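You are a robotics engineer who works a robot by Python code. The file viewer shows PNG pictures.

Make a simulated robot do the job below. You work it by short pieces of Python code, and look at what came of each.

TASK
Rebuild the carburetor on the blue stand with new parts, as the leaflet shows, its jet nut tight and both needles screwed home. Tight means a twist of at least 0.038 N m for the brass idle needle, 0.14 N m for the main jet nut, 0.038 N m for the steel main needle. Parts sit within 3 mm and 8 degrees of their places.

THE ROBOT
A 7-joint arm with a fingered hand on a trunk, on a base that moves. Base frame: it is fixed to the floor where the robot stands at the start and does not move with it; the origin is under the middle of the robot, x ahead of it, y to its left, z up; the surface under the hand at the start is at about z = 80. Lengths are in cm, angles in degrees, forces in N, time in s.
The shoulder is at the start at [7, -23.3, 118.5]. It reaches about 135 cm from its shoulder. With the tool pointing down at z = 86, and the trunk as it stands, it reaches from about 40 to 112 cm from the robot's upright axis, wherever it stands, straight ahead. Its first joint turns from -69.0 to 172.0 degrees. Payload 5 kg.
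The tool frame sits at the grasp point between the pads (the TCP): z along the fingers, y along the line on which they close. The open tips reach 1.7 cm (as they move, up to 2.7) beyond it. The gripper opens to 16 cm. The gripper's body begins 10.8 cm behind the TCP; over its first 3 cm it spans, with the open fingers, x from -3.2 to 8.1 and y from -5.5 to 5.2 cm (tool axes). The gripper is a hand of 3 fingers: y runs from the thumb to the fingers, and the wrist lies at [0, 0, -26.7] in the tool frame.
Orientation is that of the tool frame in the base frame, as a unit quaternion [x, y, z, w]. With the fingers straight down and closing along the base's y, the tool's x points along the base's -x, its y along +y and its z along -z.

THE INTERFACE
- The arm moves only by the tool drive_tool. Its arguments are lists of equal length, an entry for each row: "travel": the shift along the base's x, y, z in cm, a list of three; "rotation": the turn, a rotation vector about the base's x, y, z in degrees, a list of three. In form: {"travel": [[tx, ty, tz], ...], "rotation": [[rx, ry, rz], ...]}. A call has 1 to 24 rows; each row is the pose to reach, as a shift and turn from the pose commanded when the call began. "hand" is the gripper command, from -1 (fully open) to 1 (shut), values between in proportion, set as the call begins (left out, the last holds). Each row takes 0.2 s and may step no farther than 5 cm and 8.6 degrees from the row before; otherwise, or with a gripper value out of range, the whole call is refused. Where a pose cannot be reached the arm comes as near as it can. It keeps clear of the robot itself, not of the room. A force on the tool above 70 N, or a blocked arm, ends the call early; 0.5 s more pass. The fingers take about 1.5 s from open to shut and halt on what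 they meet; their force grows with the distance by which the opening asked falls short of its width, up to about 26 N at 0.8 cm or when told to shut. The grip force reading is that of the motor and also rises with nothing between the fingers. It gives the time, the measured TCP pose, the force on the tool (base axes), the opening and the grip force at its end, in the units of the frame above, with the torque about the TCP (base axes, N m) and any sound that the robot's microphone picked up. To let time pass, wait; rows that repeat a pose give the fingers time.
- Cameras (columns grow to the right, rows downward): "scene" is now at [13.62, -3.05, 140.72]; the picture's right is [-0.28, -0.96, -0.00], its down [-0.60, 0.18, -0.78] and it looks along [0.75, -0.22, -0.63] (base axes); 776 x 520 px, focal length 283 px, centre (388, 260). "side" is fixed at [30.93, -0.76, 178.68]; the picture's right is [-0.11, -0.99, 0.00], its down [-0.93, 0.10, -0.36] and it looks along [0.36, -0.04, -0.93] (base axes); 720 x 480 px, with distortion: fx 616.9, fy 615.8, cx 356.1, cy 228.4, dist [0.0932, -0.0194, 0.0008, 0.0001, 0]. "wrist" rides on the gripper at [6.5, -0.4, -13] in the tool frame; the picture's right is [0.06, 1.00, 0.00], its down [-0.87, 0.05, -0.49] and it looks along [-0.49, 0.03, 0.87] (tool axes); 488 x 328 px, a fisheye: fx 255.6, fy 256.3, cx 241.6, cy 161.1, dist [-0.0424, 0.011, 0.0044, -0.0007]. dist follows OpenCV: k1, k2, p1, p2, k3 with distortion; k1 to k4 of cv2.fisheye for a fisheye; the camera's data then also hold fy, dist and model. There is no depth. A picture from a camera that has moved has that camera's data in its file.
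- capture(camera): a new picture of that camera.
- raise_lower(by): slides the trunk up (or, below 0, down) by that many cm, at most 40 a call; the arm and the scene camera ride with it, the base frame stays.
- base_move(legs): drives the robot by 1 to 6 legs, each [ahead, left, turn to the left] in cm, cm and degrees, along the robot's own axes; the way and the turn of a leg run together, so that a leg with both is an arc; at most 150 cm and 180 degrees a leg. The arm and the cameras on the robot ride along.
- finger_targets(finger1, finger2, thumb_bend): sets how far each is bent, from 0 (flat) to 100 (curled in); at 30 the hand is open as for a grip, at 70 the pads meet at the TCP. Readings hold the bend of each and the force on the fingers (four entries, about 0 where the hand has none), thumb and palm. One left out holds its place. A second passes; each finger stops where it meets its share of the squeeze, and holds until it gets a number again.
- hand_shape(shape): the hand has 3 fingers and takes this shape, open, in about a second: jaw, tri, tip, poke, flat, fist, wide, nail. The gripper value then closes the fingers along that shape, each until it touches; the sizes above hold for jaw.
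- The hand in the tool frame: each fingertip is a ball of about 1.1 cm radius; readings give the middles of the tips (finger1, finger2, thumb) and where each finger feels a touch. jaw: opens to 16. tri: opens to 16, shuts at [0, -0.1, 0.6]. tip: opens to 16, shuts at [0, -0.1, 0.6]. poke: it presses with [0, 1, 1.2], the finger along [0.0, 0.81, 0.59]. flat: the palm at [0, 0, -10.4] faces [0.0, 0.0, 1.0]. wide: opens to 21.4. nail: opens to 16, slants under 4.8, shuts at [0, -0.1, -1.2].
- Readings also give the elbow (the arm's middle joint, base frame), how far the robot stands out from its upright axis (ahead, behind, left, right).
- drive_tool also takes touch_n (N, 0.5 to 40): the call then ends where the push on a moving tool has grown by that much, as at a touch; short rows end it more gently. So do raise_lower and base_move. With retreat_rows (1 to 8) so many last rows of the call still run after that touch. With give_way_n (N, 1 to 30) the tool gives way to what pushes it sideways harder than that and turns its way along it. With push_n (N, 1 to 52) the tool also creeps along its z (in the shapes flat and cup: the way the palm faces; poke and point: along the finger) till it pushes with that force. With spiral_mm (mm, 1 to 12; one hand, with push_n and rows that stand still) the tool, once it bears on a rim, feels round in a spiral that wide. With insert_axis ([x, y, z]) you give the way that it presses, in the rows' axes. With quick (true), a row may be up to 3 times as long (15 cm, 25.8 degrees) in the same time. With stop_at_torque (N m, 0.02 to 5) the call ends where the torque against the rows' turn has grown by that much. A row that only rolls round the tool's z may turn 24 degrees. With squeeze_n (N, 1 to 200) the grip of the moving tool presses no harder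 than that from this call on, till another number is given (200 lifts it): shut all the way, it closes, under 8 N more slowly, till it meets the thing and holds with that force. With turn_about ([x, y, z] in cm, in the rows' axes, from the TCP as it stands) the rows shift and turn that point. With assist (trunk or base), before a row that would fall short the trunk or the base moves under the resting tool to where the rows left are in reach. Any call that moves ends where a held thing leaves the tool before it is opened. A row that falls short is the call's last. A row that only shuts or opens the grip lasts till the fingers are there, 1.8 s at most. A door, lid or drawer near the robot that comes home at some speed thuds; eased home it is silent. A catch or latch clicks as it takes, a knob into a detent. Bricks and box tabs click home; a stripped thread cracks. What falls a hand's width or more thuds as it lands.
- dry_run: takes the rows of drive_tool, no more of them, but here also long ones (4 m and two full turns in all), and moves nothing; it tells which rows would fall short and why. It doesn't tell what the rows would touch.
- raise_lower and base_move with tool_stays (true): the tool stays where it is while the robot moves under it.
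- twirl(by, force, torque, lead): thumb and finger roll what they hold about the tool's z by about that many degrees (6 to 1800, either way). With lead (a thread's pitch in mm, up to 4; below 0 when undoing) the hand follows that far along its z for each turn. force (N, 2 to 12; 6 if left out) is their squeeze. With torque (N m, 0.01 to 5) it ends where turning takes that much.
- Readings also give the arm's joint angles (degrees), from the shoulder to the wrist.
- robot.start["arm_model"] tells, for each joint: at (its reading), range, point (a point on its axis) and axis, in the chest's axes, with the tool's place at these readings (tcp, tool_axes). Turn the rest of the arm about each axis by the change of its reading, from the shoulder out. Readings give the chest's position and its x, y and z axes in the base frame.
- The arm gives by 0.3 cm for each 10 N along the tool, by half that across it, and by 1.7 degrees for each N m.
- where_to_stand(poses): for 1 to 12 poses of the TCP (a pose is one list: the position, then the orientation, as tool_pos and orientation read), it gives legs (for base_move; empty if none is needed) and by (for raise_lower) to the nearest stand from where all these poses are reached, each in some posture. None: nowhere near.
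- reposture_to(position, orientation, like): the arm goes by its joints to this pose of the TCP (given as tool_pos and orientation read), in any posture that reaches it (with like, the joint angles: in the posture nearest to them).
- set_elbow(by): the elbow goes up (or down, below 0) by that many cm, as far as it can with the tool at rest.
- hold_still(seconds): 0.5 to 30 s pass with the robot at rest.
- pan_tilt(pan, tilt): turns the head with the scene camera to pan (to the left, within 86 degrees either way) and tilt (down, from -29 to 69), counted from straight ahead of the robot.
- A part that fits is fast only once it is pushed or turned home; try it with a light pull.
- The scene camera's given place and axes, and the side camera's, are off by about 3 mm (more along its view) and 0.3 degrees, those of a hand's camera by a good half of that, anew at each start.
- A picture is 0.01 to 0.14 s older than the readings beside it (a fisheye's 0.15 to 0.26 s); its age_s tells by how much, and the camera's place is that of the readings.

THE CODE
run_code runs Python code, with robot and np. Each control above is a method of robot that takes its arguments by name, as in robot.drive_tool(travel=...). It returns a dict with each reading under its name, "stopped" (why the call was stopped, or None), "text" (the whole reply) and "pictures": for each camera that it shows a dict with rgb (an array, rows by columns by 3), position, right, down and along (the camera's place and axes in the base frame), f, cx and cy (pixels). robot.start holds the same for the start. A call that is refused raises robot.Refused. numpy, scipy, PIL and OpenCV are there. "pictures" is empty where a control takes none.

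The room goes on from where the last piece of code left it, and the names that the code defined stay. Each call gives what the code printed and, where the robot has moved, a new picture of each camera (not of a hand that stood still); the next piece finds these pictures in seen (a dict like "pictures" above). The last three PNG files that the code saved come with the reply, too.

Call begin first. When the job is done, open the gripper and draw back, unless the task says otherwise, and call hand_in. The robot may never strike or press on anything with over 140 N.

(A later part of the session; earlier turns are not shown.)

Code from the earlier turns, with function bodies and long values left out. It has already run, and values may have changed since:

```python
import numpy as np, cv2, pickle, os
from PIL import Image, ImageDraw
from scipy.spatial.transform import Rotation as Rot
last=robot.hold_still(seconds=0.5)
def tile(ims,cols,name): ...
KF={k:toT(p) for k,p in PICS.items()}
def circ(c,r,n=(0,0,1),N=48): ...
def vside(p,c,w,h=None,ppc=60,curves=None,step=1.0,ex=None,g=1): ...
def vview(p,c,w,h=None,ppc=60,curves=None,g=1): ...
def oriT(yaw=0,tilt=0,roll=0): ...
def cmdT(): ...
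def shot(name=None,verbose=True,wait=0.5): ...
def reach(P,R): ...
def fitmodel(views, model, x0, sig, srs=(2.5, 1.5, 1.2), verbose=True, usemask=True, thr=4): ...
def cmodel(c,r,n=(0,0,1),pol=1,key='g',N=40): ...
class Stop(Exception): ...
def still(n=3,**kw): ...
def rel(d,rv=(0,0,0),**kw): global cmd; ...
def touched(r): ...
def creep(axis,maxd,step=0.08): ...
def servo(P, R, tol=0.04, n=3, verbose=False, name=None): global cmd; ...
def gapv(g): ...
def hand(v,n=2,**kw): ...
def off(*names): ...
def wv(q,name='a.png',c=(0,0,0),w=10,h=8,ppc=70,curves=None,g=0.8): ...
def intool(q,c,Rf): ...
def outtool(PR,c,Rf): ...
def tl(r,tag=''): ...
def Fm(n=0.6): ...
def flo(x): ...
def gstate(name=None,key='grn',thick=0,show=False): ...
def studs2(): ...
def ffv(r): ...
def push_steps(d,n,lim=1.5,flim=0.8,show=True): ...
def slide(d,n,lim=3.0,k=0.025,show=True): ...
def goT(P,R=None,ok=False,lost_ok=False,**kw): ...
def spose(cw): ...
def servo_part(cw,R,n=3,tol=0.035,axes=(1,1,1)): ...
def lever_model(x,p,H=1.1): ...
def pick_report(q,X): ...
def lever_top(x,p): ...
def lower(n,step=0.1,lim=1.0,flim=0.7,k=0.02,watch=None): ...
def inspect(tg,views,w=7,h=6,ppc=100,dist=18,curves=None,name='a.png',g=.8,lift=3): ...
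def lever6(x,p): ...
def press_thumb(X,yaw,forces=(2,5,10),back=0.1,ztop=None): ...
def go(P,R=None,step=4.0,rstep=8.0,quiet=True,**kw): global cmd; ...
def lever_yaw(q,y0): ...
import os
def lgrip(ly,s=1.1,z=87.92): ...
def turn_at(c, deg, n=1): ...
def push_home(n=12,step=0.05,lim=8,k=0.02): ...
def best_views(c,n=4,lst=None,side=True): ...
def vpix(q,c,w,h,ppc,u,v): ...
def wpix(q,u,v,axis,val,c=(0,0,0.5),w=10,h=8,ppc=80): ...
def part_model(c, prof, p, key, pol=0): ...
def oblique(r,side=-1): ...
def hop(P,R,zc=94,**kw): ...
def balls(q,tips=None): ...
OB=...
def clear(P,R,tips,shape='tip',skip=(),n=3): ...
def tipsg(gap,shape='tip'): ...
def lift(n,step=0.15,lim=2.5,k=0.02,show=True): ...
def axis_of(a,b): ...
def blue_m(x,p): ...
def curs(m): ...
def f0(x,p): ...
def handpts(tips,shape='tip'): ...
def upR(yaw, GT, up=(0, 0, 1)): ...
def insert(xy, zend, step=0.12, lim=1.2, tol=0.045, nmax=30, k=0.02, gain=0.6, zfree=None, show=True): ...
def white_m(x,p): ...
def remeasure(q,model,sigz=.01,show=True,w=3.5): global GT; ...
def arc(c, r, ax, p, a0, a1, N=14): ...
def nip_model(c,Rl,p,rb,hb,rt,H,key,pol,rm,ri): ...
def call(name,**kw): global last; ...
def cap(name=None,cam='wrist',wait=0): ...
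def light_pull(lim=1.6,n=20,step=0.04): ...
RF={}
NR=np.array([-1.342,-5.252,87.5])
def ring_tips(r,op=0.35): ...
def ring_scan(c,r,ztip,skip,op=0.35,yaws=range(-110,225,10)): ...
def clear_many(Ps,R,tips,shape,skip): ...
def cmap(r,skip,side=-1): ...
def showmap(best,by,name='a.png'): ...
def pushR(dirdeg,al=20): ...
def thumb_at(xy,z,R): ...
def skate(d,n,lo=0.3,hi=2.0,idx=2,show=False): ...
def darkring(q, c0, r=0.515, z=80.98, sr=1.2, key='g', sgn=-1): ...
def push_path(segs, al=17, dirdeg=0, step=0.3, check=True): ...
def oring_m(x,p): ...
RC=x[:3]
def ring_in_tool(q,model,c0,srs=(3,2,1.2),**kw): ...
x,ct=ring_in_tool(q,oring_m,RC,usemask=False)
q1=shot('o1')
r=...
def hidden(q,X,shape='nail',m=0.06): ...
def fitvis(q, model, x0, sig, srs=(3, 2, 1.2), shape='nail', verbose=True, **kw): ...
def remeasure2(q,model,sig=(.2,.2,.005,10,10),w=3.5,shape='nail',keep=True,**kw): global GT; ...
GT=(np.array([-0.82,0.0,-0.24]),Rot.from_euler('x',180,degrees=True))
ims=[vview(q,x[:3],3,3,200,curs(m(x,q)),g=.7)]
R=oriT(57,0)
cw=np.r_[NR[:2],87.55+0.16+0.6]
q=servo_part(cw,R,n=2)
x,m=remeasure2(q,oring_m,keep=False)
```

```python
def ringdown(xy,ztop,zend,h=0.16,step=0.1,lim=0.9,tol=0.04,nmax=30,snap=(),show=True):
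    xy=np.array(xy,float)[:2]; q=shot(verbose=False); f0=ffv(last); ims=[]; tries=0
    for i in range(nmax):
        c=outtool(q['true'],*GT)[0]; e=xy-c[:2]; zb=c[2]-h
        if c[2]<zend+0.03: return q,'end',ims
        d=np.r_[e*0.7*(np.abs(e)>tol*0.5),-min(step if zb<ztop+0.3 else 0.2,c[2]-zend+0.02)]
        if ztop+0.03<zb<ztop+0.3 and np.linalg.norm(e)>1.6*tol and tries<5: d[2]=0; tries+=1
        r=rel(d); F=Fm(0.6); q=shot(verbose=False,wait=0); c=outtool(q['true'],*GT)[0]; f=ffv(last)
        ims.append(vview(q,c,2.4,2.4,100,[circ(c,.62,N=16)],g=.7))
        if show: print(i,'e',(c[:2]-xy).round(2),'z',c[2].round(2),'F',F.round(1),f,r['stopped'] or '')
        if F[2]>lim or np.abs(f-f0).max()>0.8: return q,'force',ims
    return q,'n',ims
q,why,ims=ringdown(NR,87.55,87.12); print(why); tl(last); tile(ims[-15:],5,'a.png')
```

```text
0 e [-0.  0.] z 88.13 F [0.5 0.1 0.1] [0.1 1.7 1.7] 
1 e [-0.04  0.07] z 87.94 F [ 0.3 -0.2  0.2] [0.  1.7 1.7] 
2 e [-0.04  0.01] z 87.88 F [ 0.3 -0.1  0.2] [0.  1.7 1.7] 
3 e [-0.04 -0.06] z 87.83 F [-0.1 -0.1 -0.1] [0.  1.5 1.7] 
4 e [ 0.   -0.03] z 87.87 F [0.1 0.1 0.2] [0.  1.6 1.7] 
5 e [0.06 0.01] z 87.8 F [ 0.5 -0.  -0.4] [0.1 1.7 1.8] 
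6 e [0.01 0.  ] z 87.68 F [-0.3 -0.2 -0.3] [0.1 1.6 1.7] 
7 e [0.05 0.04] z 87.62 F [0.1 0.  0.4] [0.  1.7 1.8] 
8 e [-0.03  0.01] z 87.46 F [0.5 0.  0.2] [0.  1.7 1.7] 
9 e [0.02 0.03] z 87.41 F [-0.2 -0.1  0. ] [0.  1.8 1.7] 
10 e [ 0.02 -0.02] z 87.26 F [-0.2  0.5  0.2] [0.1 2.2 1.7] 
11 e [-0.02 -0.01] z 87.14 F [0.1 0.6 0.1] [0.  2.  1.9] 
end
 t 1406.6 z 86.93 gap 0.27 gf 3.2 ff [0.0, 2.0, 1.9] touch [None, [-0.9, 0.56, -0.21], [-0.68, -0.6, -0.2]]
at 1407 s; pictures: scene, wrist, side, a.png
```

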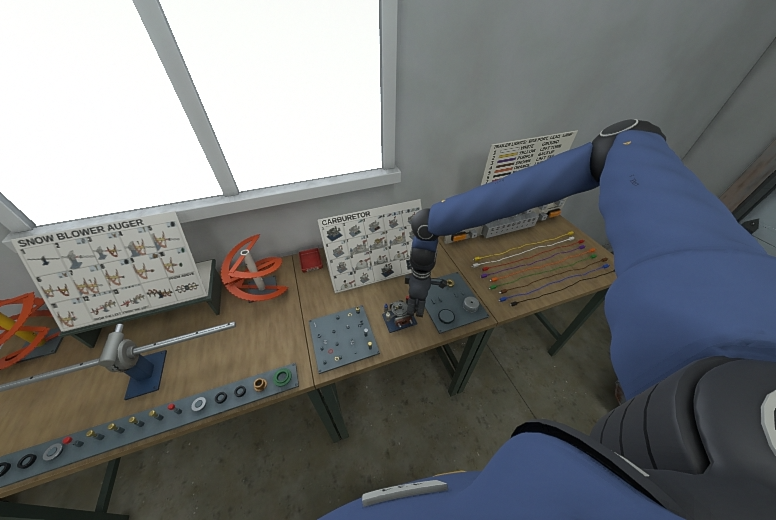

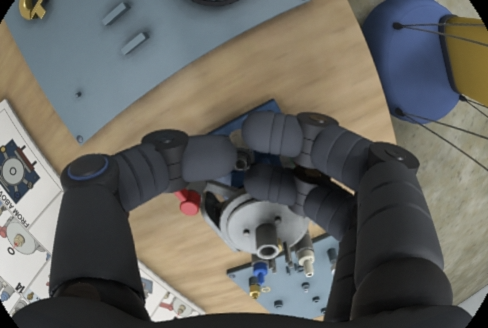

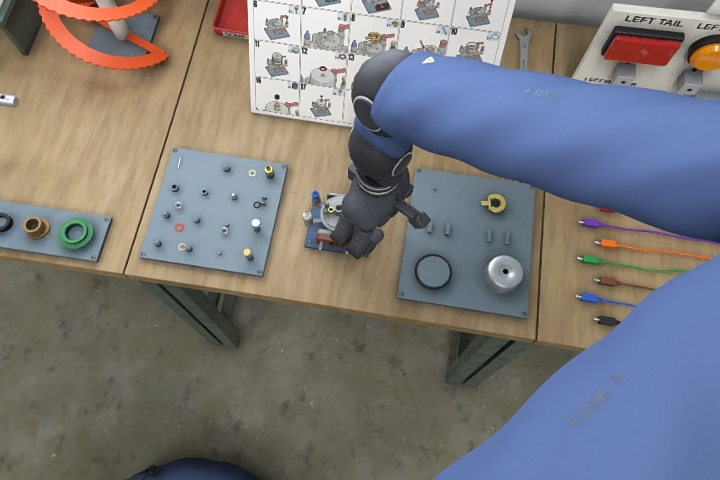

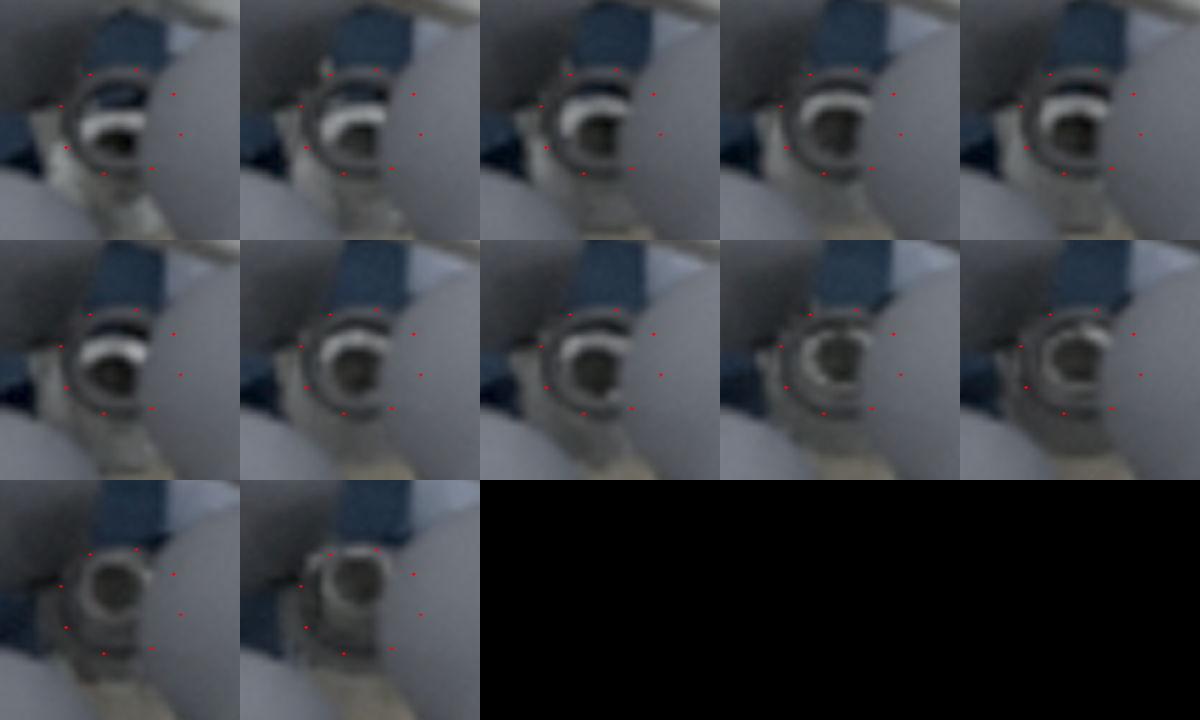

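```python
push_home(5,0.06,1.3); tl(last); q=shot(); print(outtool(q['true'],*GT)[0])
r=hand(gapv(1.1),5); tl(r)
goT(cmdT()[0]+[0,0,1.5],step=0.3,lost_ok=True); goT(cmdT()[0]+[0,0,3]); hand(gapv(4.5),4)
q=shot('oo'); ims=[vside(q,np.r_[NR[:2],87.1],3,3,170,[circ(np.r_[NR[:2],87.03],.62,N=24)],step=.5,g=.7)]
qs=inspect(np.r_[NR[:2],87.1],[(20,30)],w=3,h=3,ppc=170,dist=19.5,curves=[circ(np.r_[NR[:2],87.03],.62,N=24)],name='b.png')
ims.append(np.array(Image.open('b.png'))); tile(ims,2,'a.png'); os.remove('b.png')
```

```text
0 [-1.79 -5.95 86.84] F [0.1 0.4 0.3] [0. 2. 2.] None None
1 [-1.79 -5.96 86.84] F [-0.2  0.   0.1] [0.  1.9 2. ] None None
2 [-1.73 -5.92 86.79] F [ 0.4 -0.5  0.8] [0.1 2.9 2.2] None None
3 [-1.73 -5.92 86.79] F [ 0.2 -0.   1.4] [0.1 2.9 2.3] None None
 t 1410.0 z 86.79 gap 0.27 gf 3.2 ff [0.1, 2.9, 2.3] touch [None, [-0.82, 0.58, -0.15], [-0.67, -0.55, -0.22]] 
loc [-1.781 -5.938 86.774] ypr [56.88  0.03  0.03] n 32 sd [0.013 0.009 0.018] d [ 0.055 -0.001 -0.017]
[-1.351 -5.233 87.015]
 t 1412.3 z 86.64 gap 1.07 gf 0.1 ff [0.0, 0.0, 0.0] touch None 
loc [-1.795 -5.884 91.166] ypr [56.89  0.    0.01] n 51 sd [0.014 0.011 0.016] d [-0.088 -0.054 -0.027]
at 1420 s; pictures: scene, wrist, side, a.png
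```

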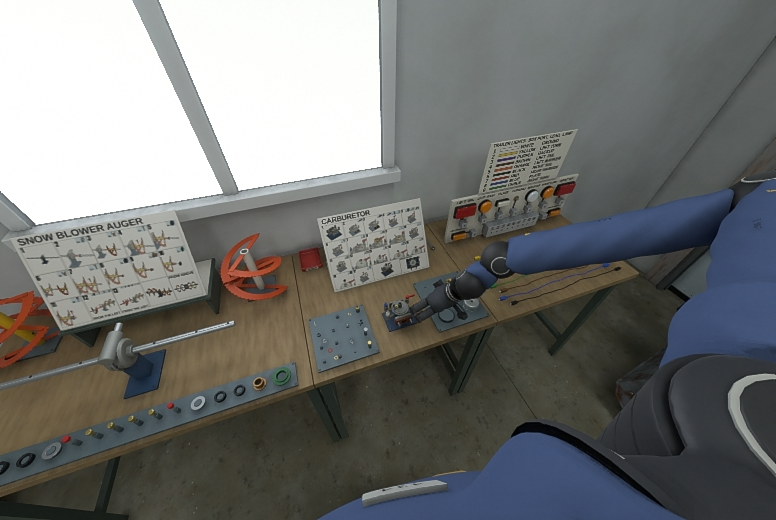

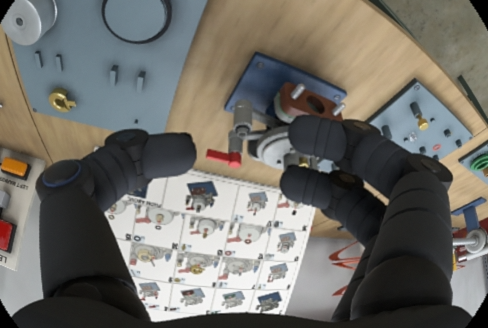

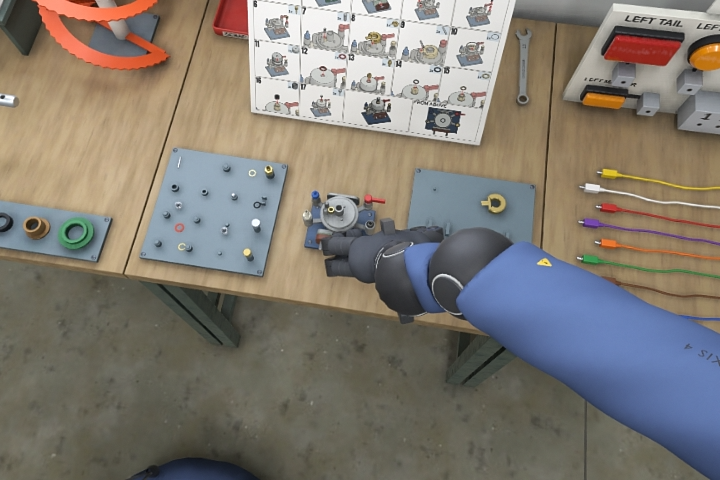

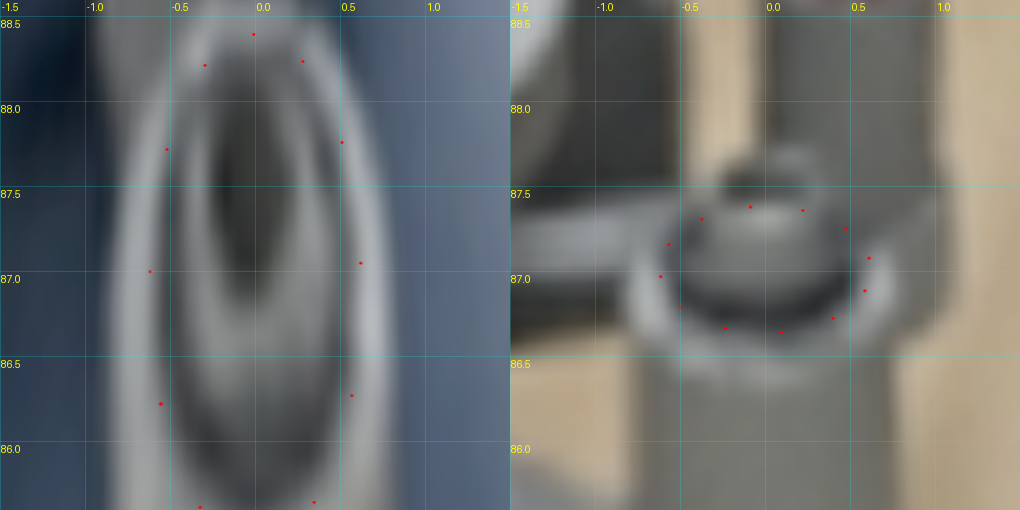

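```python
def washer_m(x,p): 
    n=axis_of(x[3],x[4]).apply([0,0,1]); return [cmodel(x[:3],.675,n,-1,'yel',30),cmodel(x[:3],.35,n,1,'yel',24)]
def ring_pick(name,c,r,model,yaw,op=1.0,gx=-0.815,sq=3):
    global GT
    hand(gapv(2*r-1.0+op+0.1),4,squeeze_n=sq); off(name)
    R=oriT(yaw,0); c=np.array(c[:3],float); P=np.r_[(c-R.apply([gx,0,0]))[:2],80.74]; print('clear',clear(P,R,last['fingertips'],'nail',skip=(name,)),reach(P,R))
    hop(P+[0,0,4],R); q=servo(P+[0,0,1.7],R,n=2,tol=0.06)
    x,ct=ring_in_tool(q,model,c); c=x[:3]; print('ring',c,q['nf']); P=np.r_[(c-R.apply([gx,0,0]))[:2],80.74]
    h=creep((0,0,-1),1.4,0.2)
    if h: tl(last); raise Stop('touch on the way down')
    for i in range(5):
        q=shot(verbose=False); x,ct=ring_in_tool(q,model,c,usemask=False); e=R.apply([ct[0]-gx,ct[1],0])
        if np.abs(e).max()<0.05: break
        rel(e*0.8)
    h=creep((0,0,-1),0.6,0.06); tl(last)
    for i in range(4):
        q=shot(verbose=False); x,ct=ring_in_tool(q,model,c,usemask=False); print('  ring in tool',ct)
        if abs(ct[0]-gx)<0.07 and abs(ct[1])<0.15: break
        rel(R.apply([ct[0]-gx,ct[1],0])*0.8)
    ims=[wv(q,None,c=(-.7,0,-.2),w=4,h=4,ppc=100,curves=curs(model(x,q)),g=.7)]
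    r=still(5,push_n=2.5); tl(r)
    r=still(9,push_n=2.5,hand=1,squeeze_n=sq); tl(r)
    q=shot(verbose=False); ims.append(wv(q,None,c=(-.7,0,-.2),w=4,h=4,ppc=100,g=.7)); zt=q['true'][0][2]-c[2]
    for i in range(4): r=rel((0,0,0.2))
    q=shot(verbose=False); tl(last)
    GT=(np.array([ct[0],0.0,zt]),Rot.from_euler('x',180,degrees=True))
    x,m=remeasure2(q,model); ims.append(wv(q,None,c=(-.7,0,-.2),w=4,h=4,ppc=100,curves=curs(m(x,q)),g=.7)); tile(ims,3,'a.png')
    return q
goT(np.r_[cmdT()[0][:2],95]); goT(np.r_[0,5,96],oriT(0,0))
q=ring_pick('wA',RF['wA'],.66,washer_m,-75)
```

```text
clear [(0.69, 'p3', 'f1'), (0.81, 'fneedle', 'th'), (1.16, 'oA', 'th')] (array([  72.,   27., -101.,   86.,  -70.,  -15.,  133.]), np.True_, np.float64(14.3))
ring [ 7.361 16.939 80.955] 17
 t 1441.1 z 80.6 gap 1.52 gf 0.0 ff [0.1, 0.0, 0.4] touch [None, None, [-0.03, -1.93, -0.21]] 
  ring in tool [-0.824 -0.086 -0.25 ]
 t 1442.8 z 80.93 gap 1.45 gf 0.1 ff [0.1, 0.1, 2.9] touch [None, None, [0.08, -1.87, -0.1]] 
 t 1445.2 z 80.91 gap 0.38 gf 3.4 ff [0.0, 3.8, 2.6] touch [None, [-1.11, 0.81, -0.21], [-0.76, -0.69, -0.18]] 
 t 1448.3 z 81.41 gap 0.36 gf 3.3 ff [0.0, 2.6, 2.5] touch [None, [-0.87, 0.56, -0.19], [-0.7, -0.64, -0.23]] 
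  fit [ 7.452 17.028 81.593  4.009 -0.604] n 35 med 0.22
  in tool [-0.771 -0.025 -0.231] [-0.065 -0.025 -0.998]
at 1448 s; pictures: scene, wrist, side, a.png
```

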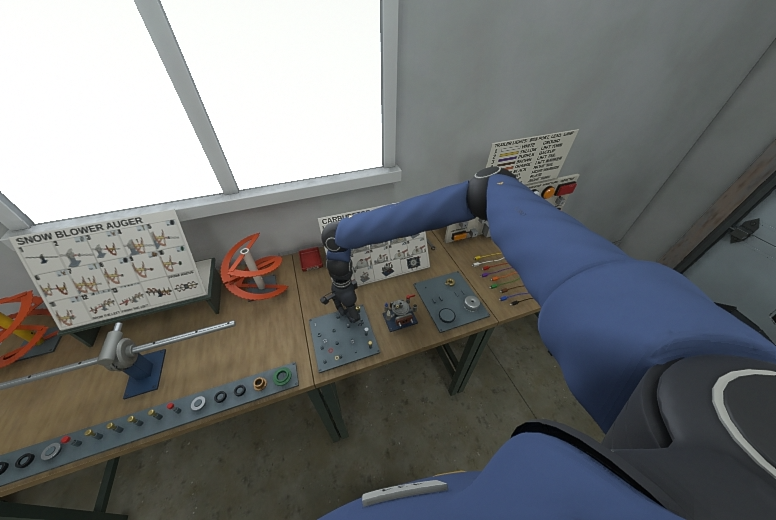

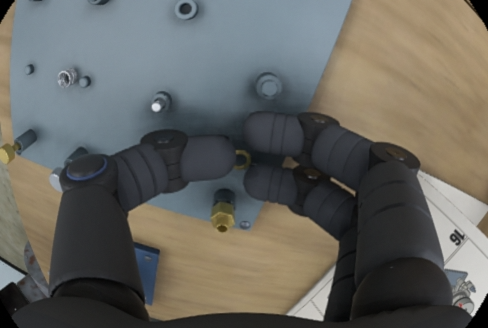

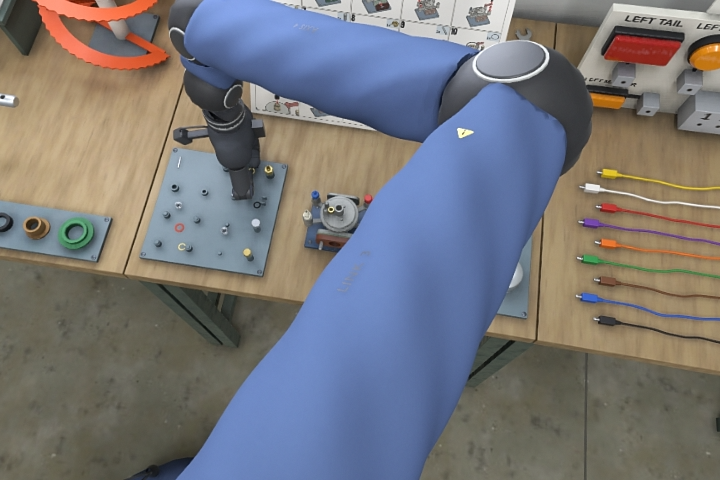

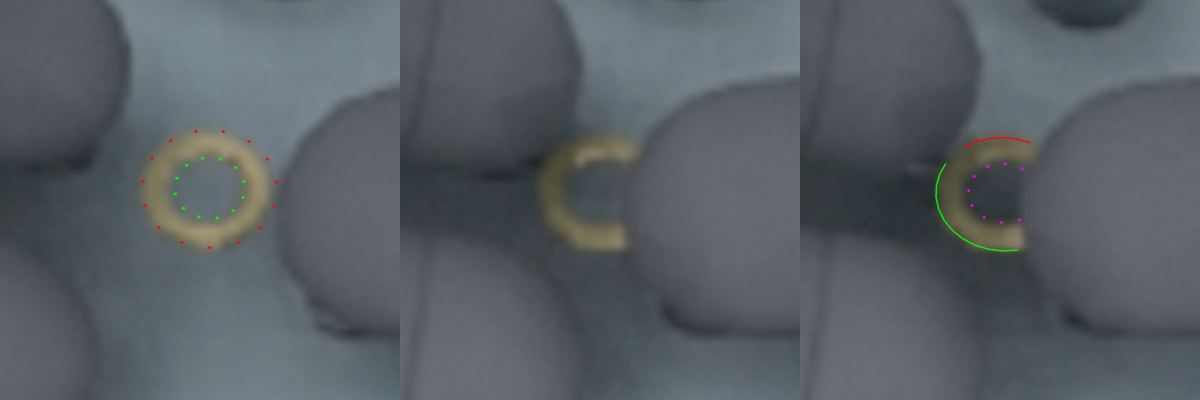

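```python
del OB['wA']
goT(cmdT()[0]+[0,0,2],step=0.5)
R=oriT(57,0); cw=np.r_[NR[:2],87.55+0.14+0.6]
hop(cw+[0,0,2]-R.apply(GT[0]),R,zc=93,step=2,rstep=5); tl(last)
q=servo_part(cw,R,n=2); x,m=remeasure2(q,washer_m,keep=False)
im0=vview(q,x[:3],2.4,2.4,100,curs(m(x,q))+[circ(np.r_[NR[:2],87.55],.28,N=16)],g=.7)
q,why,ims=ringdown(NR,87.55,87.3,h=0.135); print(why); tl(last); tile([im0]+ims[-14:],5,'a.png')
```

```text
t 1458.1 z 89.82 gap 0.36 gf 3.1 ff [0.0, 2.5, 2.6] touch [None, [-0.86, 0.6, -0.24], [-0.7, -0.57, -0.28]] 
  part [-1.522 -5.275 88.116] n 38
  part [-1.294 -5.198 88.186] n 41
  part [-1.286 -5.269 88.231] n 41
  fit [-1.256 -5.241 88.231 -0.5    1.659] n 35 med 0.23
  in tool [-0.812 -0.035 -0.231] [-0.025 -0.016 -1.   ]
0 e [0.   0.05] z 88.06 F [-0.2  0.4 -0. ] [0.  2.7 2.6] 
1 e [ 0.01 -0.02] z 87.91 F [ 0.5 -0.1  0.1] [0.1 2.7 2.6] 
2 e [-0.03  0.05] z 87.83 F [ 0.3 -0.1  0. ] [0.  2.6 2.5] 
3 e [-0.03 -0.01] z 87.67 F [-0.  -0.3  0.2] [0.  2.6 2.6] 
4 e [0.01 0.01] z 87.62 F [-0.2  0.1 -0.4] [0.  2.6 2.6] 
5 e [0.05 0.03] z 87.56 F [ 0.4 -0.1  0.4] [0.  2.5 2.5] 
6 e [-0.06  0.01] z 87.41 F [-0.3  0.2  0.1] [0.  2.6 2.6] 
7 e [ 0.06 -0.06] z 87.29 F [-1.   0.2  0.2] [0.1 2.7 2.3] 
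end
 t 1471.4 z 87.18 gap 0.36 gf 2.9 ff [0.1, 2.7, 2.3] touch [None, [-0.95, 0.62, -0.19], [-0.69, -0.62, -0.19]]
at 1471 s; pictures: scene, wrist, side, a.png
```

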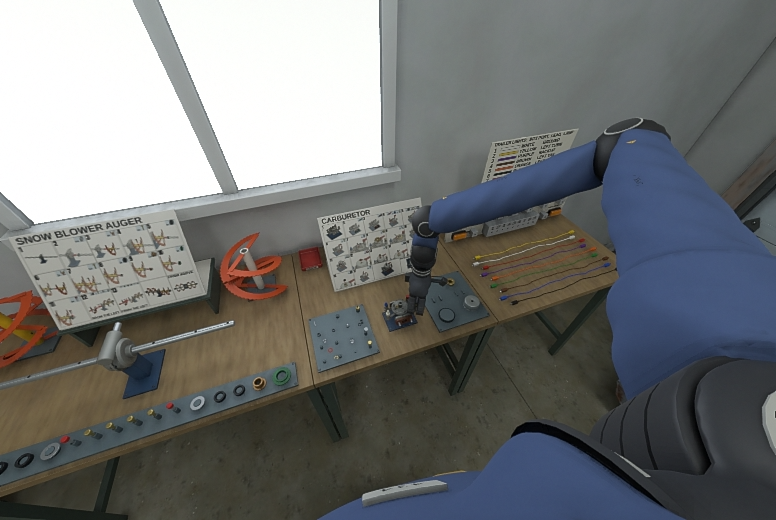

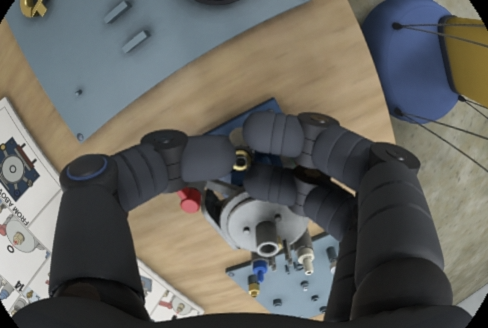

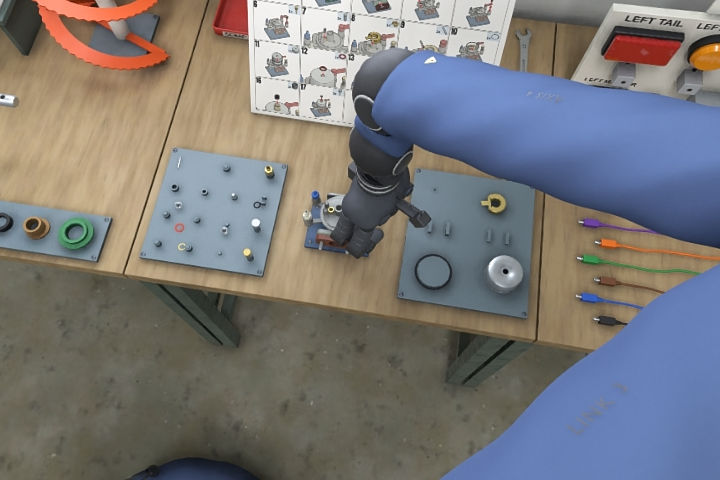

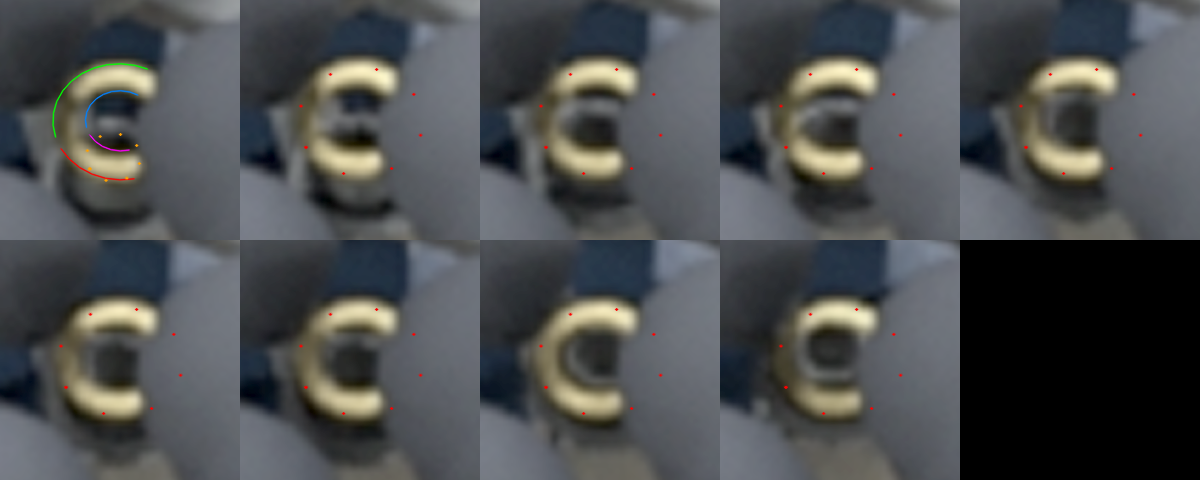

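```python
push_home(4,0.05,1.0); tl(last); q=shot(); print(outtool(q['true'],*GT)[0])
r=hand(gapv(1.2),5); tl(r)
goT(cmdT()[0]+[0,0,1.5],step=0.3,lost_ok=True); goT(cmdT()[0]+[0,0,3]); hand(gapv(4.6),4)
qs=inspect(np.r_[NR[:2],87.1],[(20,30)],w=3,h=3,ppc=130,dist=19.5,curves=[circ(np.r_[NR[:2],87.22],.66,N=24)],name='b.png')
ims=[np.array(Image.open('b.png'))]
goT(np.r_[cmdT()[0][:2],95]); goT(np.r_[-2,10,96],oriT(0,0))
SV={}
for k,c in(('spr1',(-.88,27.92,81.4)),('spr2',(-4.15,19.1,81.4))):
    SV[k]=inspect(c,[(-30,28),(15,10)] if k=='spr1' else [(-30,28),(15,10)],w=2.6,h=2.6,ppc=150,dist=21,name='b.png')
    im=np.array(Image.open('b.png')); ims+=[im[:,:390],im[:,390:]]
tile(ims,3,'a.png'); os.remove('b.png')
```

```text
0 [-1.84 -5.98 86.99] F [-0.   0.4 -0.4] [0.  2.4 2.4] None None
1 [-1.81 -5.95 86.96] F [ 0.  -0.3  0.8] [0.1 2.8 2.7] None None
2 [-1.81 -5.95 86.96] F [-0.3  0.1  0.6] [0.1 2.8 2.7] None None
3 [-1.63 -5.91 87.05] F [-0.5 -0.6  1.6] [0.1 2.8 2.8] None None
 t 1474.9 z 87.05 gap 0.35 gf 3.2 ff [0.1, 2.8, 2.8] touch [None, [-0.88, 0.56, -0.17], [-0.68, -0.61, -0.2]] 
loc [-1.75  -5.927 86.959] ypr [57.21  0.16  0.2 ] n 32 sd [0.013 0.01  0.018] d [ 0.038 -0.03  -0.027]
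[-1.311 -5.293 87.192]
 t 1477.2 z 87.01 gap 1.13 gf 0.0 ff [0.1, 0.1, 0.0] touch None
at 1508 s; pictures: scene, wrist, side, a.png
```

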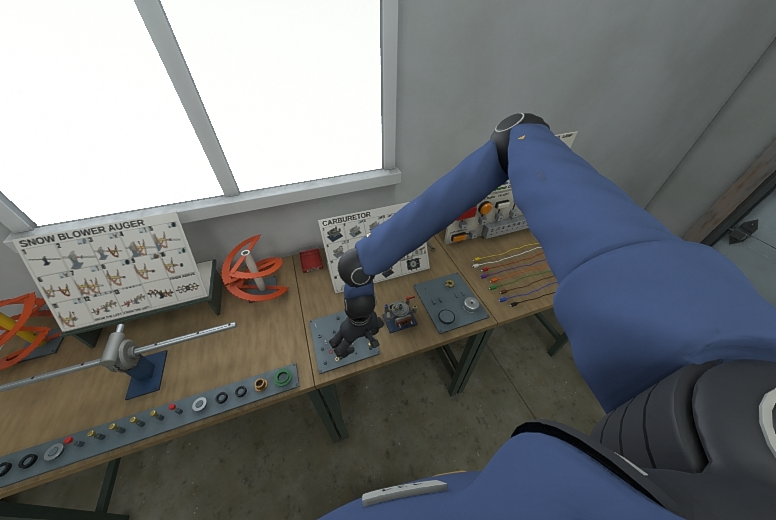

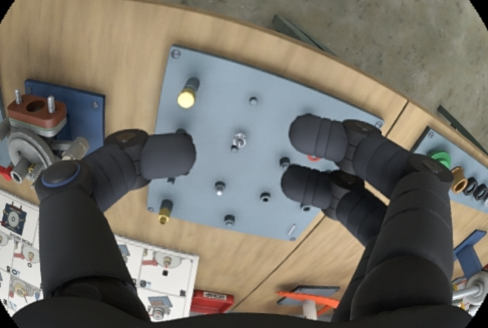

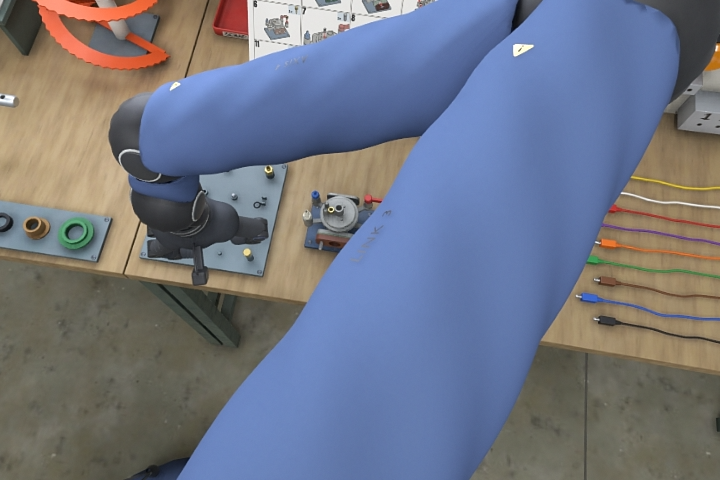

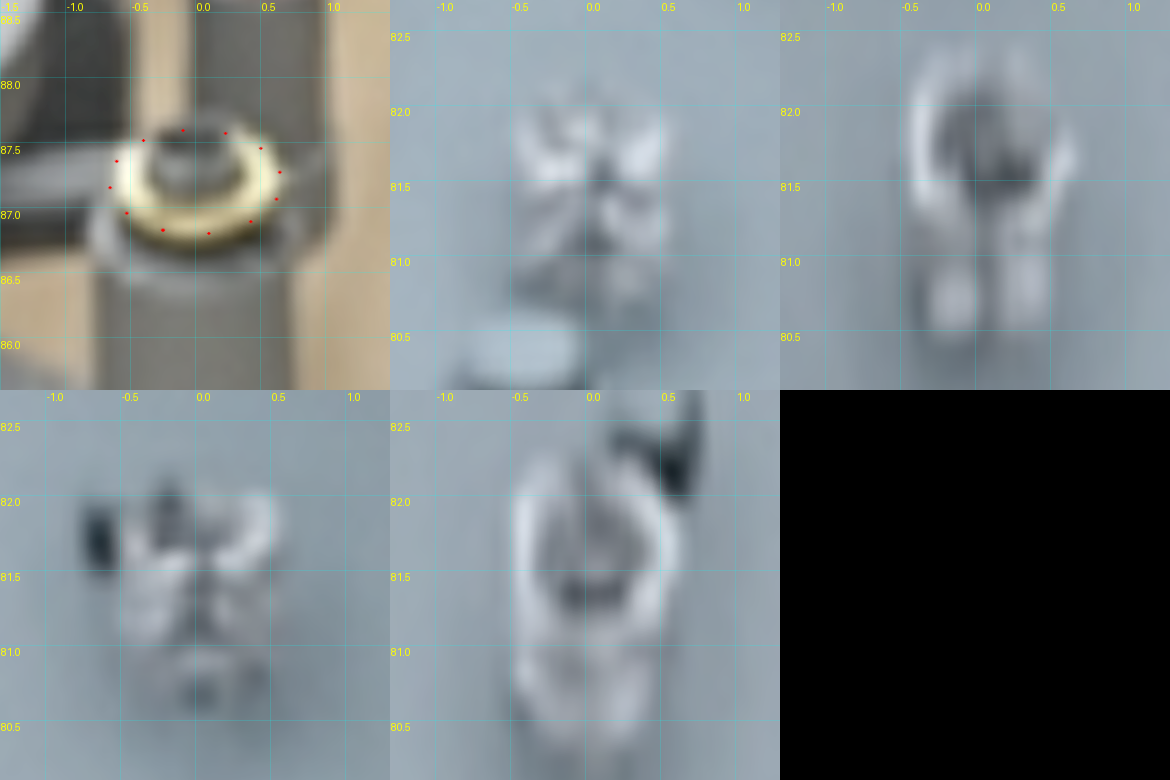

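```python
def spring_top(x,p): return [cmodel(x[:3],x[3],(0,0,1),1,'g',24),cmodel(x[:3],x[4],(0,0,1),-1,'g',24)]
SP={}
for k,c in(('spr1',(-.88,27.92,81.8)),('spr2',(-4.15,19.1,81.8))):
    V=[KF[b[0]] for b in best_views(c) if b[2]>62]
    SP[k]=fitmodel(V,spring_top,[*c,.38,.55],[.2,.2,.05,.1,.1]); OB[k]=(SP[k][0],SP[k][1],.52,81.85)
def cyl_tips(r,op):
    return [[1.5,np.sqrt((r+.92)**2-.7**2)+op,-1.2],[-1.5,np.sqrt((r+.92)**2-.7**2)+op,-1.2],[0,-np.sqrt((r+1.03)**2-.8**2)-op,-1.32]]
def scan(c,tips,ztcp,skip,shape='nail',gx=.8,yaws=range(-110,225,5),sides=(-1,1),n=8):
    out=[]
    for side in sides:
        for yw in yaws:
            R=oriT(yw); P=np.r_[(np.array([c[0],c[1],0])-R.apply([side*gx,0,0]))[:2],ztcp]
            cl=clear(P,R,tips,shape,skip=skip,n=2); out.append((cl[0][0],cl[0][1],cl[0][2],cl[1][0],cl[1][1],side,yw))
    return sorted(out,key=lambda o:-o[0])[:n]
for k in SP:
    for o in scan(SP[k],cyl_tips(.52,.3),80.76,(k,)): print(k,o)
for o in scan(NR,cyl_tips(.52,.3),87.2,('NR',),sides=(-1,)): print('NR',o)
```

```text
fit [-0.838 27.827 81.635  0.371  0.567] n 190 med 0.21
  fit [-4.181 19.046 81.667  0.381  0.56 ] n 273 med 0.21
spr1 (0.13, 'holdW', 'f1', 0.14, 'holdB', -1, 210)
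spr1 (-0.01, 'red', 'f1', -0.0, 'p8', -1, 35)
spr1 (-0.06, 'holdW', 'f1', 0.0, 'p8', -1, 215)
spr1 (-0.06, 'p8', 'f1', 0.09, 'holdW', 1, 70)
spr1 (-0.15, 'p8', 'f2', -0.09, 'holdW', 1, 75)
spr1 (-0.16, 'holdB', 'f1', 0.39, 'holdW', -1, 205)
spr1 (-0.21, 'p8', 'f1', -0.01, 'red', -1, 30)
spr1 (-0.22, 'p8', 'f2', -0.09, 'holdB', -1, 40)
spr2 (0.33, 'p2', 'f1', 0.41, 'fneedle', 1, -60)
spr2 (0.28, 'bneedle', 'th', 0.38, 'p2', 1, -55)
spr2 (0.24, 'p2', 'f1', 0.46, 'fneedle', 1, -65)
spr2 (0.18, 'p2', 'f2', 0.21, 'bneedle', -1, -20)
spr2 (0.17, 'p2', 'f2', 0.17, 'p5', 1, -40)
spr2 (0.16, 'p1', 'f2', 0.2, 'p2', 1, 110)
spr2 (0.15, 'p2', 'f1', 0.58, 'fneedle', 1, -70)
spr2 (0.14, 'bneedle', 'th', 0.29, 'p2', 1, -50)
NR (0.58, 'rim', 'f2', 0.72, 'lev4', -1, 60)
NR (0.54, 'rim', 'f2', 0.93, 'plate', -1, 55)
NR (0.54, 'plate', 'th', 0.59, 'FR', -1, 145)
NR (0.51, 'rim', 'f2', 0.69, 'plate', -1, 45)
NR (0.51, 'rim', 'f2', 0.81, 'plate', -1, 50)
NR (0.49, 'lev4', 'th', 0.64, 'rim', -1, 65)
NR (0.48, 'rim', 'f2', 0.56, 'plate', -1, 40)
NR (0.45, 'plate', 'th', 0.55, 'rim', -1, 150)
at 1508 s; pictures: none, as the robot has not moved
```

```python
def scan2(c,r,ztcp,skip,op=.3,yaws=range(-110,225,3),sides=(-1,1),n=6,idles=(None,),shape='nail',tipsf=cyl_tips):
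    out=[]
    for side in sides:
        for yw in yaws:
            R=oriT(yw); P=np.r_[(np.array([c[0],c[1],0])-R.apply([side*.8,0,0]))[:2],ztcp]
            for idle in idles:
                cl=[]
                for o in(op,-0.1):
                    t=np.array(tipsf(r,o)); i=0 if side==-1 else 1
                    if idle is not None: t[i,1]=idle
                    elif o<0: t[i,1]=0.95
                    cl+=clear(P,R,t,shape,skip=skip,n=2)
                cl=sorted(cl); out.append((cl[0],cl[1],side,yw,idle))
    return sorted(out,key=lambda o:-o[0][0])[:n]
for k in SP:
    for o in scan2(SP[k],.52,80.76,(k,),idles=(None,1.0,2.2,3.2),n=10): print(k,o)
```

```text
spr1 ((0.07, 'p8', 'f1'), (0.07, 'p8', 'f1'), -1, 31, 3.2)
spr1 ((0.04, 'holdB', 'f1'), (0.04, 'holdB', 'f1'), -1, 211, 3.2)
spr1 ((0.04, 'p8', 'th'), (0.05, 'p8', 'th'), -1, 214, 2.2)
spr1 ((0.04, 'p8', 'th'), (0.05, 'p8', 'th'), -1, 214, 3.2)
spr1 ((0.01, 'p8', 'f2'), (0.05, 'p8', 'f2'), -1, 34, 3.2)
spr1 ((0.01, 'holdB', 'f1'), (0.01, 'holdB', 'f1'), -1, 202, 1.0)
spr1 ((0.0, 'holdB', 'f1'), (0.0, 'holdB', 'f1'), -1, 211, 2.2)
spr1 ((-0.01, 'p8', 'f1'), (-0.01, 'p8', 'f1'), -1, 7, 3.2)
spr1 ((-0.02, 'holdW', 'th'), (0.01, 'holdW', 'th'), 1, 73, 3.2)
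spr1 ((-0.03, 'p8', 'f1'), (-0.03, 'p8', 'f1'), -1, 28, 3.2)
spr2 ((0.31, 'bneedle', 'th'), (0.33, 'p2', 'f1'), 1, -56, None)
spr2 ((0.31, 'bneedle', 'th'), (0.33, 'p2', 'f1'), 1, -56, 1.0)
spr2 ((0.28, 'p2', 'f1'), (0.34, 'p2', 'f1'), 1, -59, None)
spr2 ((0.28, 'p2', 'f1'), (0.34, 'p2', 'f1'), 1, -59, 1.0)
spr2 ((0.23, 'p2', 'f1'), (0.3, 'p2', 'f1'), 1, -62, None)
spr2 ((0.23, 'p2', 'f1'), (0.3, 'p2', 'f1'), 1, -62, 1.0)
spr2 ((0.21, 'bneedle', 'th'), (0.29, 'p2', 'f2'), 1, -53, None)
spr2 ((0.21, 'bneedle', 'th'), (0.29, 'p2', 'f2'), 1, -53, 1.0)
spr2 ((0.19, 'fneedle', 'f2'), (0.19, 'fneedle', 'f2'), 1, -53, 2.2)
spr2 ((0.18, 'p2', 'f1'), (0.24, 'p2', 'f1'), 1, -65, None)
at 1508 s; pictures: none, as the robot has not moved
```

```python
c=np.r_[SP['spr2'][:2],81.66]; gx=0.79
hand(gapv(0.95),4,squeeze_n=4); print(last['fingertips'])
R=oriT(-57,0); P=np.r_[(c-R.apply([gx,-0.05,0]))[:2],80.78]; print(clear(P,R,last['fingertips'],'nail',skip=('spr2',)))
hop(P+[0,0,4.5],R); q=servo(P+[0,0,2.0],R,n=3,tol=0.05); print(q['nf'],q['true'][0]-P)
def spring_curves(c,ax=(0,0,1),z0=-.84,z1=.16): ax=np.array(ax,float); return [circ(c+ax*z,.52,ax,N=20) for z in(z0,z1)]
ims=[wv(q,None,c=(.7,0,1),w=6,h=6,ppc=100,curves=spring_curves(c),g=.7)]
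def down_servo(P,R,z0,step=0.25,tol=0.04):
    # go down to P, holding the line by pictures; stop at a touch
    for i in range(20):
        q=shot(verbose=False); e=P-q['true'][0]
        if e[2]>-0.06: return q,False
        r=rel(np.r_[e[:2]*0.7*(np.abs(e[:2])>tol),max(e[2],-step)])
        if touched(r): return shot(verbose=False),True
    return q,False
q,h=down_servo(P,R,2.0); tl(last); print(h,q['true'][0]-P)
ims.append(wv(q,None,c=(.7,0,-.5),w=6,h=6,ppc=100,curves=spring_curves(c),g=.7)); tile(ims,2,'a.png')
```

```text
[[1.52, 1.57, -1.09], [-1.48, 1.46, -1.25], [0.02, -1.68, -1.26]]
[(0.36, 'bneedle', 'th'), (0.4, 'p2', 'f2'), (0.49, 'fneedle', 'f2')]
12 [-0.024 -0.021  2.   ]
 t 1524.7 z 80.85 gap 0.95 gf 0.0 ff [0.0, 0.0, 0.1] touch None 
False [-0.058  0.014  0.011]
at 1525 s; pictures: scene, wrist, side, a.png
```

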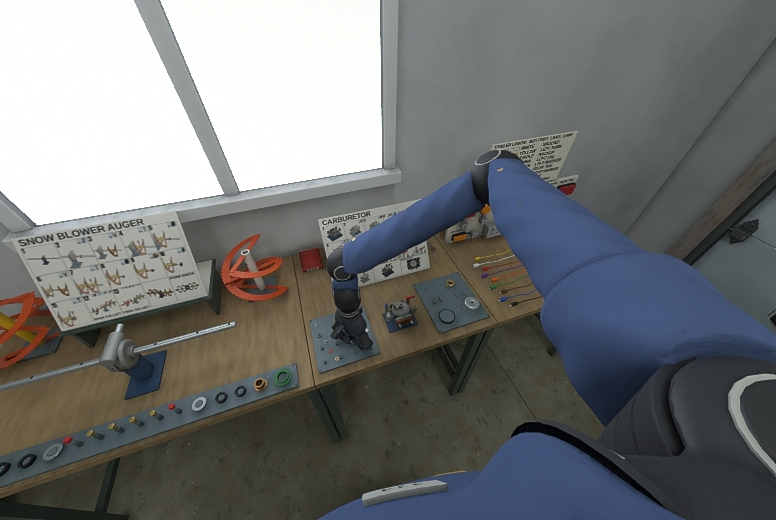

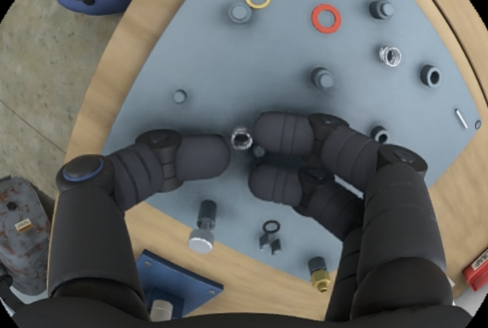

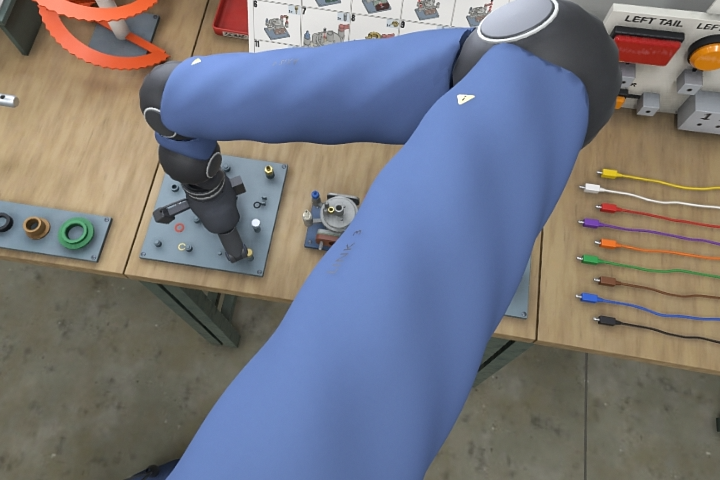

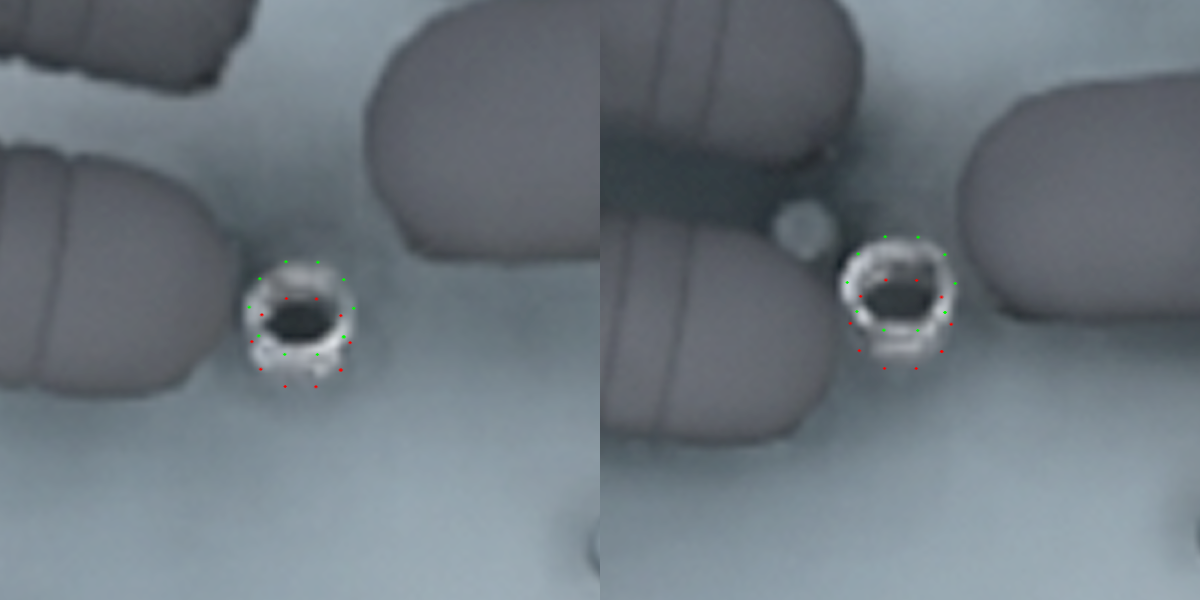

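```python
h=creep((0,0,-1),0.3,0.05); tl(last); q=shot(); print(intool(q,c,Rot.identity())[0])
r=still(9,push_n=1.5,hand=1,squeeze_n=3); tl(r); print(last['fingertips'])
q=shot(verbose=False); ims=[wv(q,None,c=(.7,0,-.6),w=4,h=4,ppc=100,curves=spring_curves(c),g=.7)]
r=still(4,push_n=1.5,hand=1,squeeze_n=5.5); tl(r); print(last['fingertips'])
q=shot(verbose=False); ims.append(wv(q,None,c=(.7,0,-.6),w=4,h=4,ppc=100,curves=spring_curves(c),g=.7))
GT=intool(q,c,Rot.identity()); print(GT[0])
for i in range(4): r=rel((0,0,0.2)); tl(r)
q=shot('sp1'); tl(last); cc,Rl=outtool(q['true'],*GT)
ims.append(wv(q,None,c=(.7,0,-.6),w=4,h=4,ppc=100,curves=spring_curves(cc),g=.7)); tile(ims,3,'a.png')
```

```text
t 1525.1 z 80.84 gap 0.95 gf 0.0 ff [0.0, 0.0, 0.9] touch [None, None, [-1.12, -5.99, -3.56]] 
loc [-3.766 18.381 80.767] ypr [-56.97  -0.21  -0.1 ] n 10 sd [0.014 0.012 0.019] d [0.014 0.012 0.046]
[ 0.787  0.014 -0.89 ]
 t 1527.7 z 80.78 gap 0.27 gf 3.5 ff [4.2, 0.0, 3.2] touch [[1.09, 0.7, -0.45], None, [0.79, -0.53, -0.42]] 
[[1.56, 1.37, -1.07], [-1.54, 0.95, -1.3], [0.05, -1.23, -1.26]]
 t 1529.2 z 80.79 gap 0.12 gf 5.6 ff [5.9, 0.0, 4.9] touch [[1.11, 0.68, -0.27], None, [0.75, -0.48, -0.37]] 
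[[1.56, 1.37, -1.07], [-1.56, 0.85, -1.36], [0.05, -1.23, -1.26]]
[ 0.823  0.011 -0.888]
 t 1530.5 z 80.9 gap 0.12 gf 5.3 ff [4.5, 0.1, 4.4] touch [[0.82, 0.52, -0.37], None, [0.77, -0.5, -0.38]] 
 t 1531.0 z 81.12 gap 0.12 gf 5.3 ff [4.3, 0.1, 4.3] touch [[0.97, 0.45, -0.41], None, [0.71, -0.48, -0.46]] 
 t 1531.6 z 81.23 gap 0.12 gf 5.9 ff [4.4, 0.1, 4.4] touch [[0.92, 0.43, -0.37], None, [0.64, -0.51, -0.41]] 
 t 1532.1 z 81.68 gap 0.12 gf 6.0 ff [4.4, 0.0, 4.4] touch [[0.92, 0.51, -0.51], None, [0.77, -0.54, -0.39]] 
loc [-3.709 18.396 81.586] ypr [-56.95  -0.26  -0.1 ] n 10 sd [0.015 0.013 0.017] d [-0.034 -0.023  0.053]
 t 1532.6 z 81.67 gap 0.12 gf 6.1 ff [4.3, 0.0, 4.4] touch [[0.88, 0.45, -0.49], None, [0.68, -0.49, -0.39]]
at 1533 s; pictures: scene, wrist, side, a.png
```

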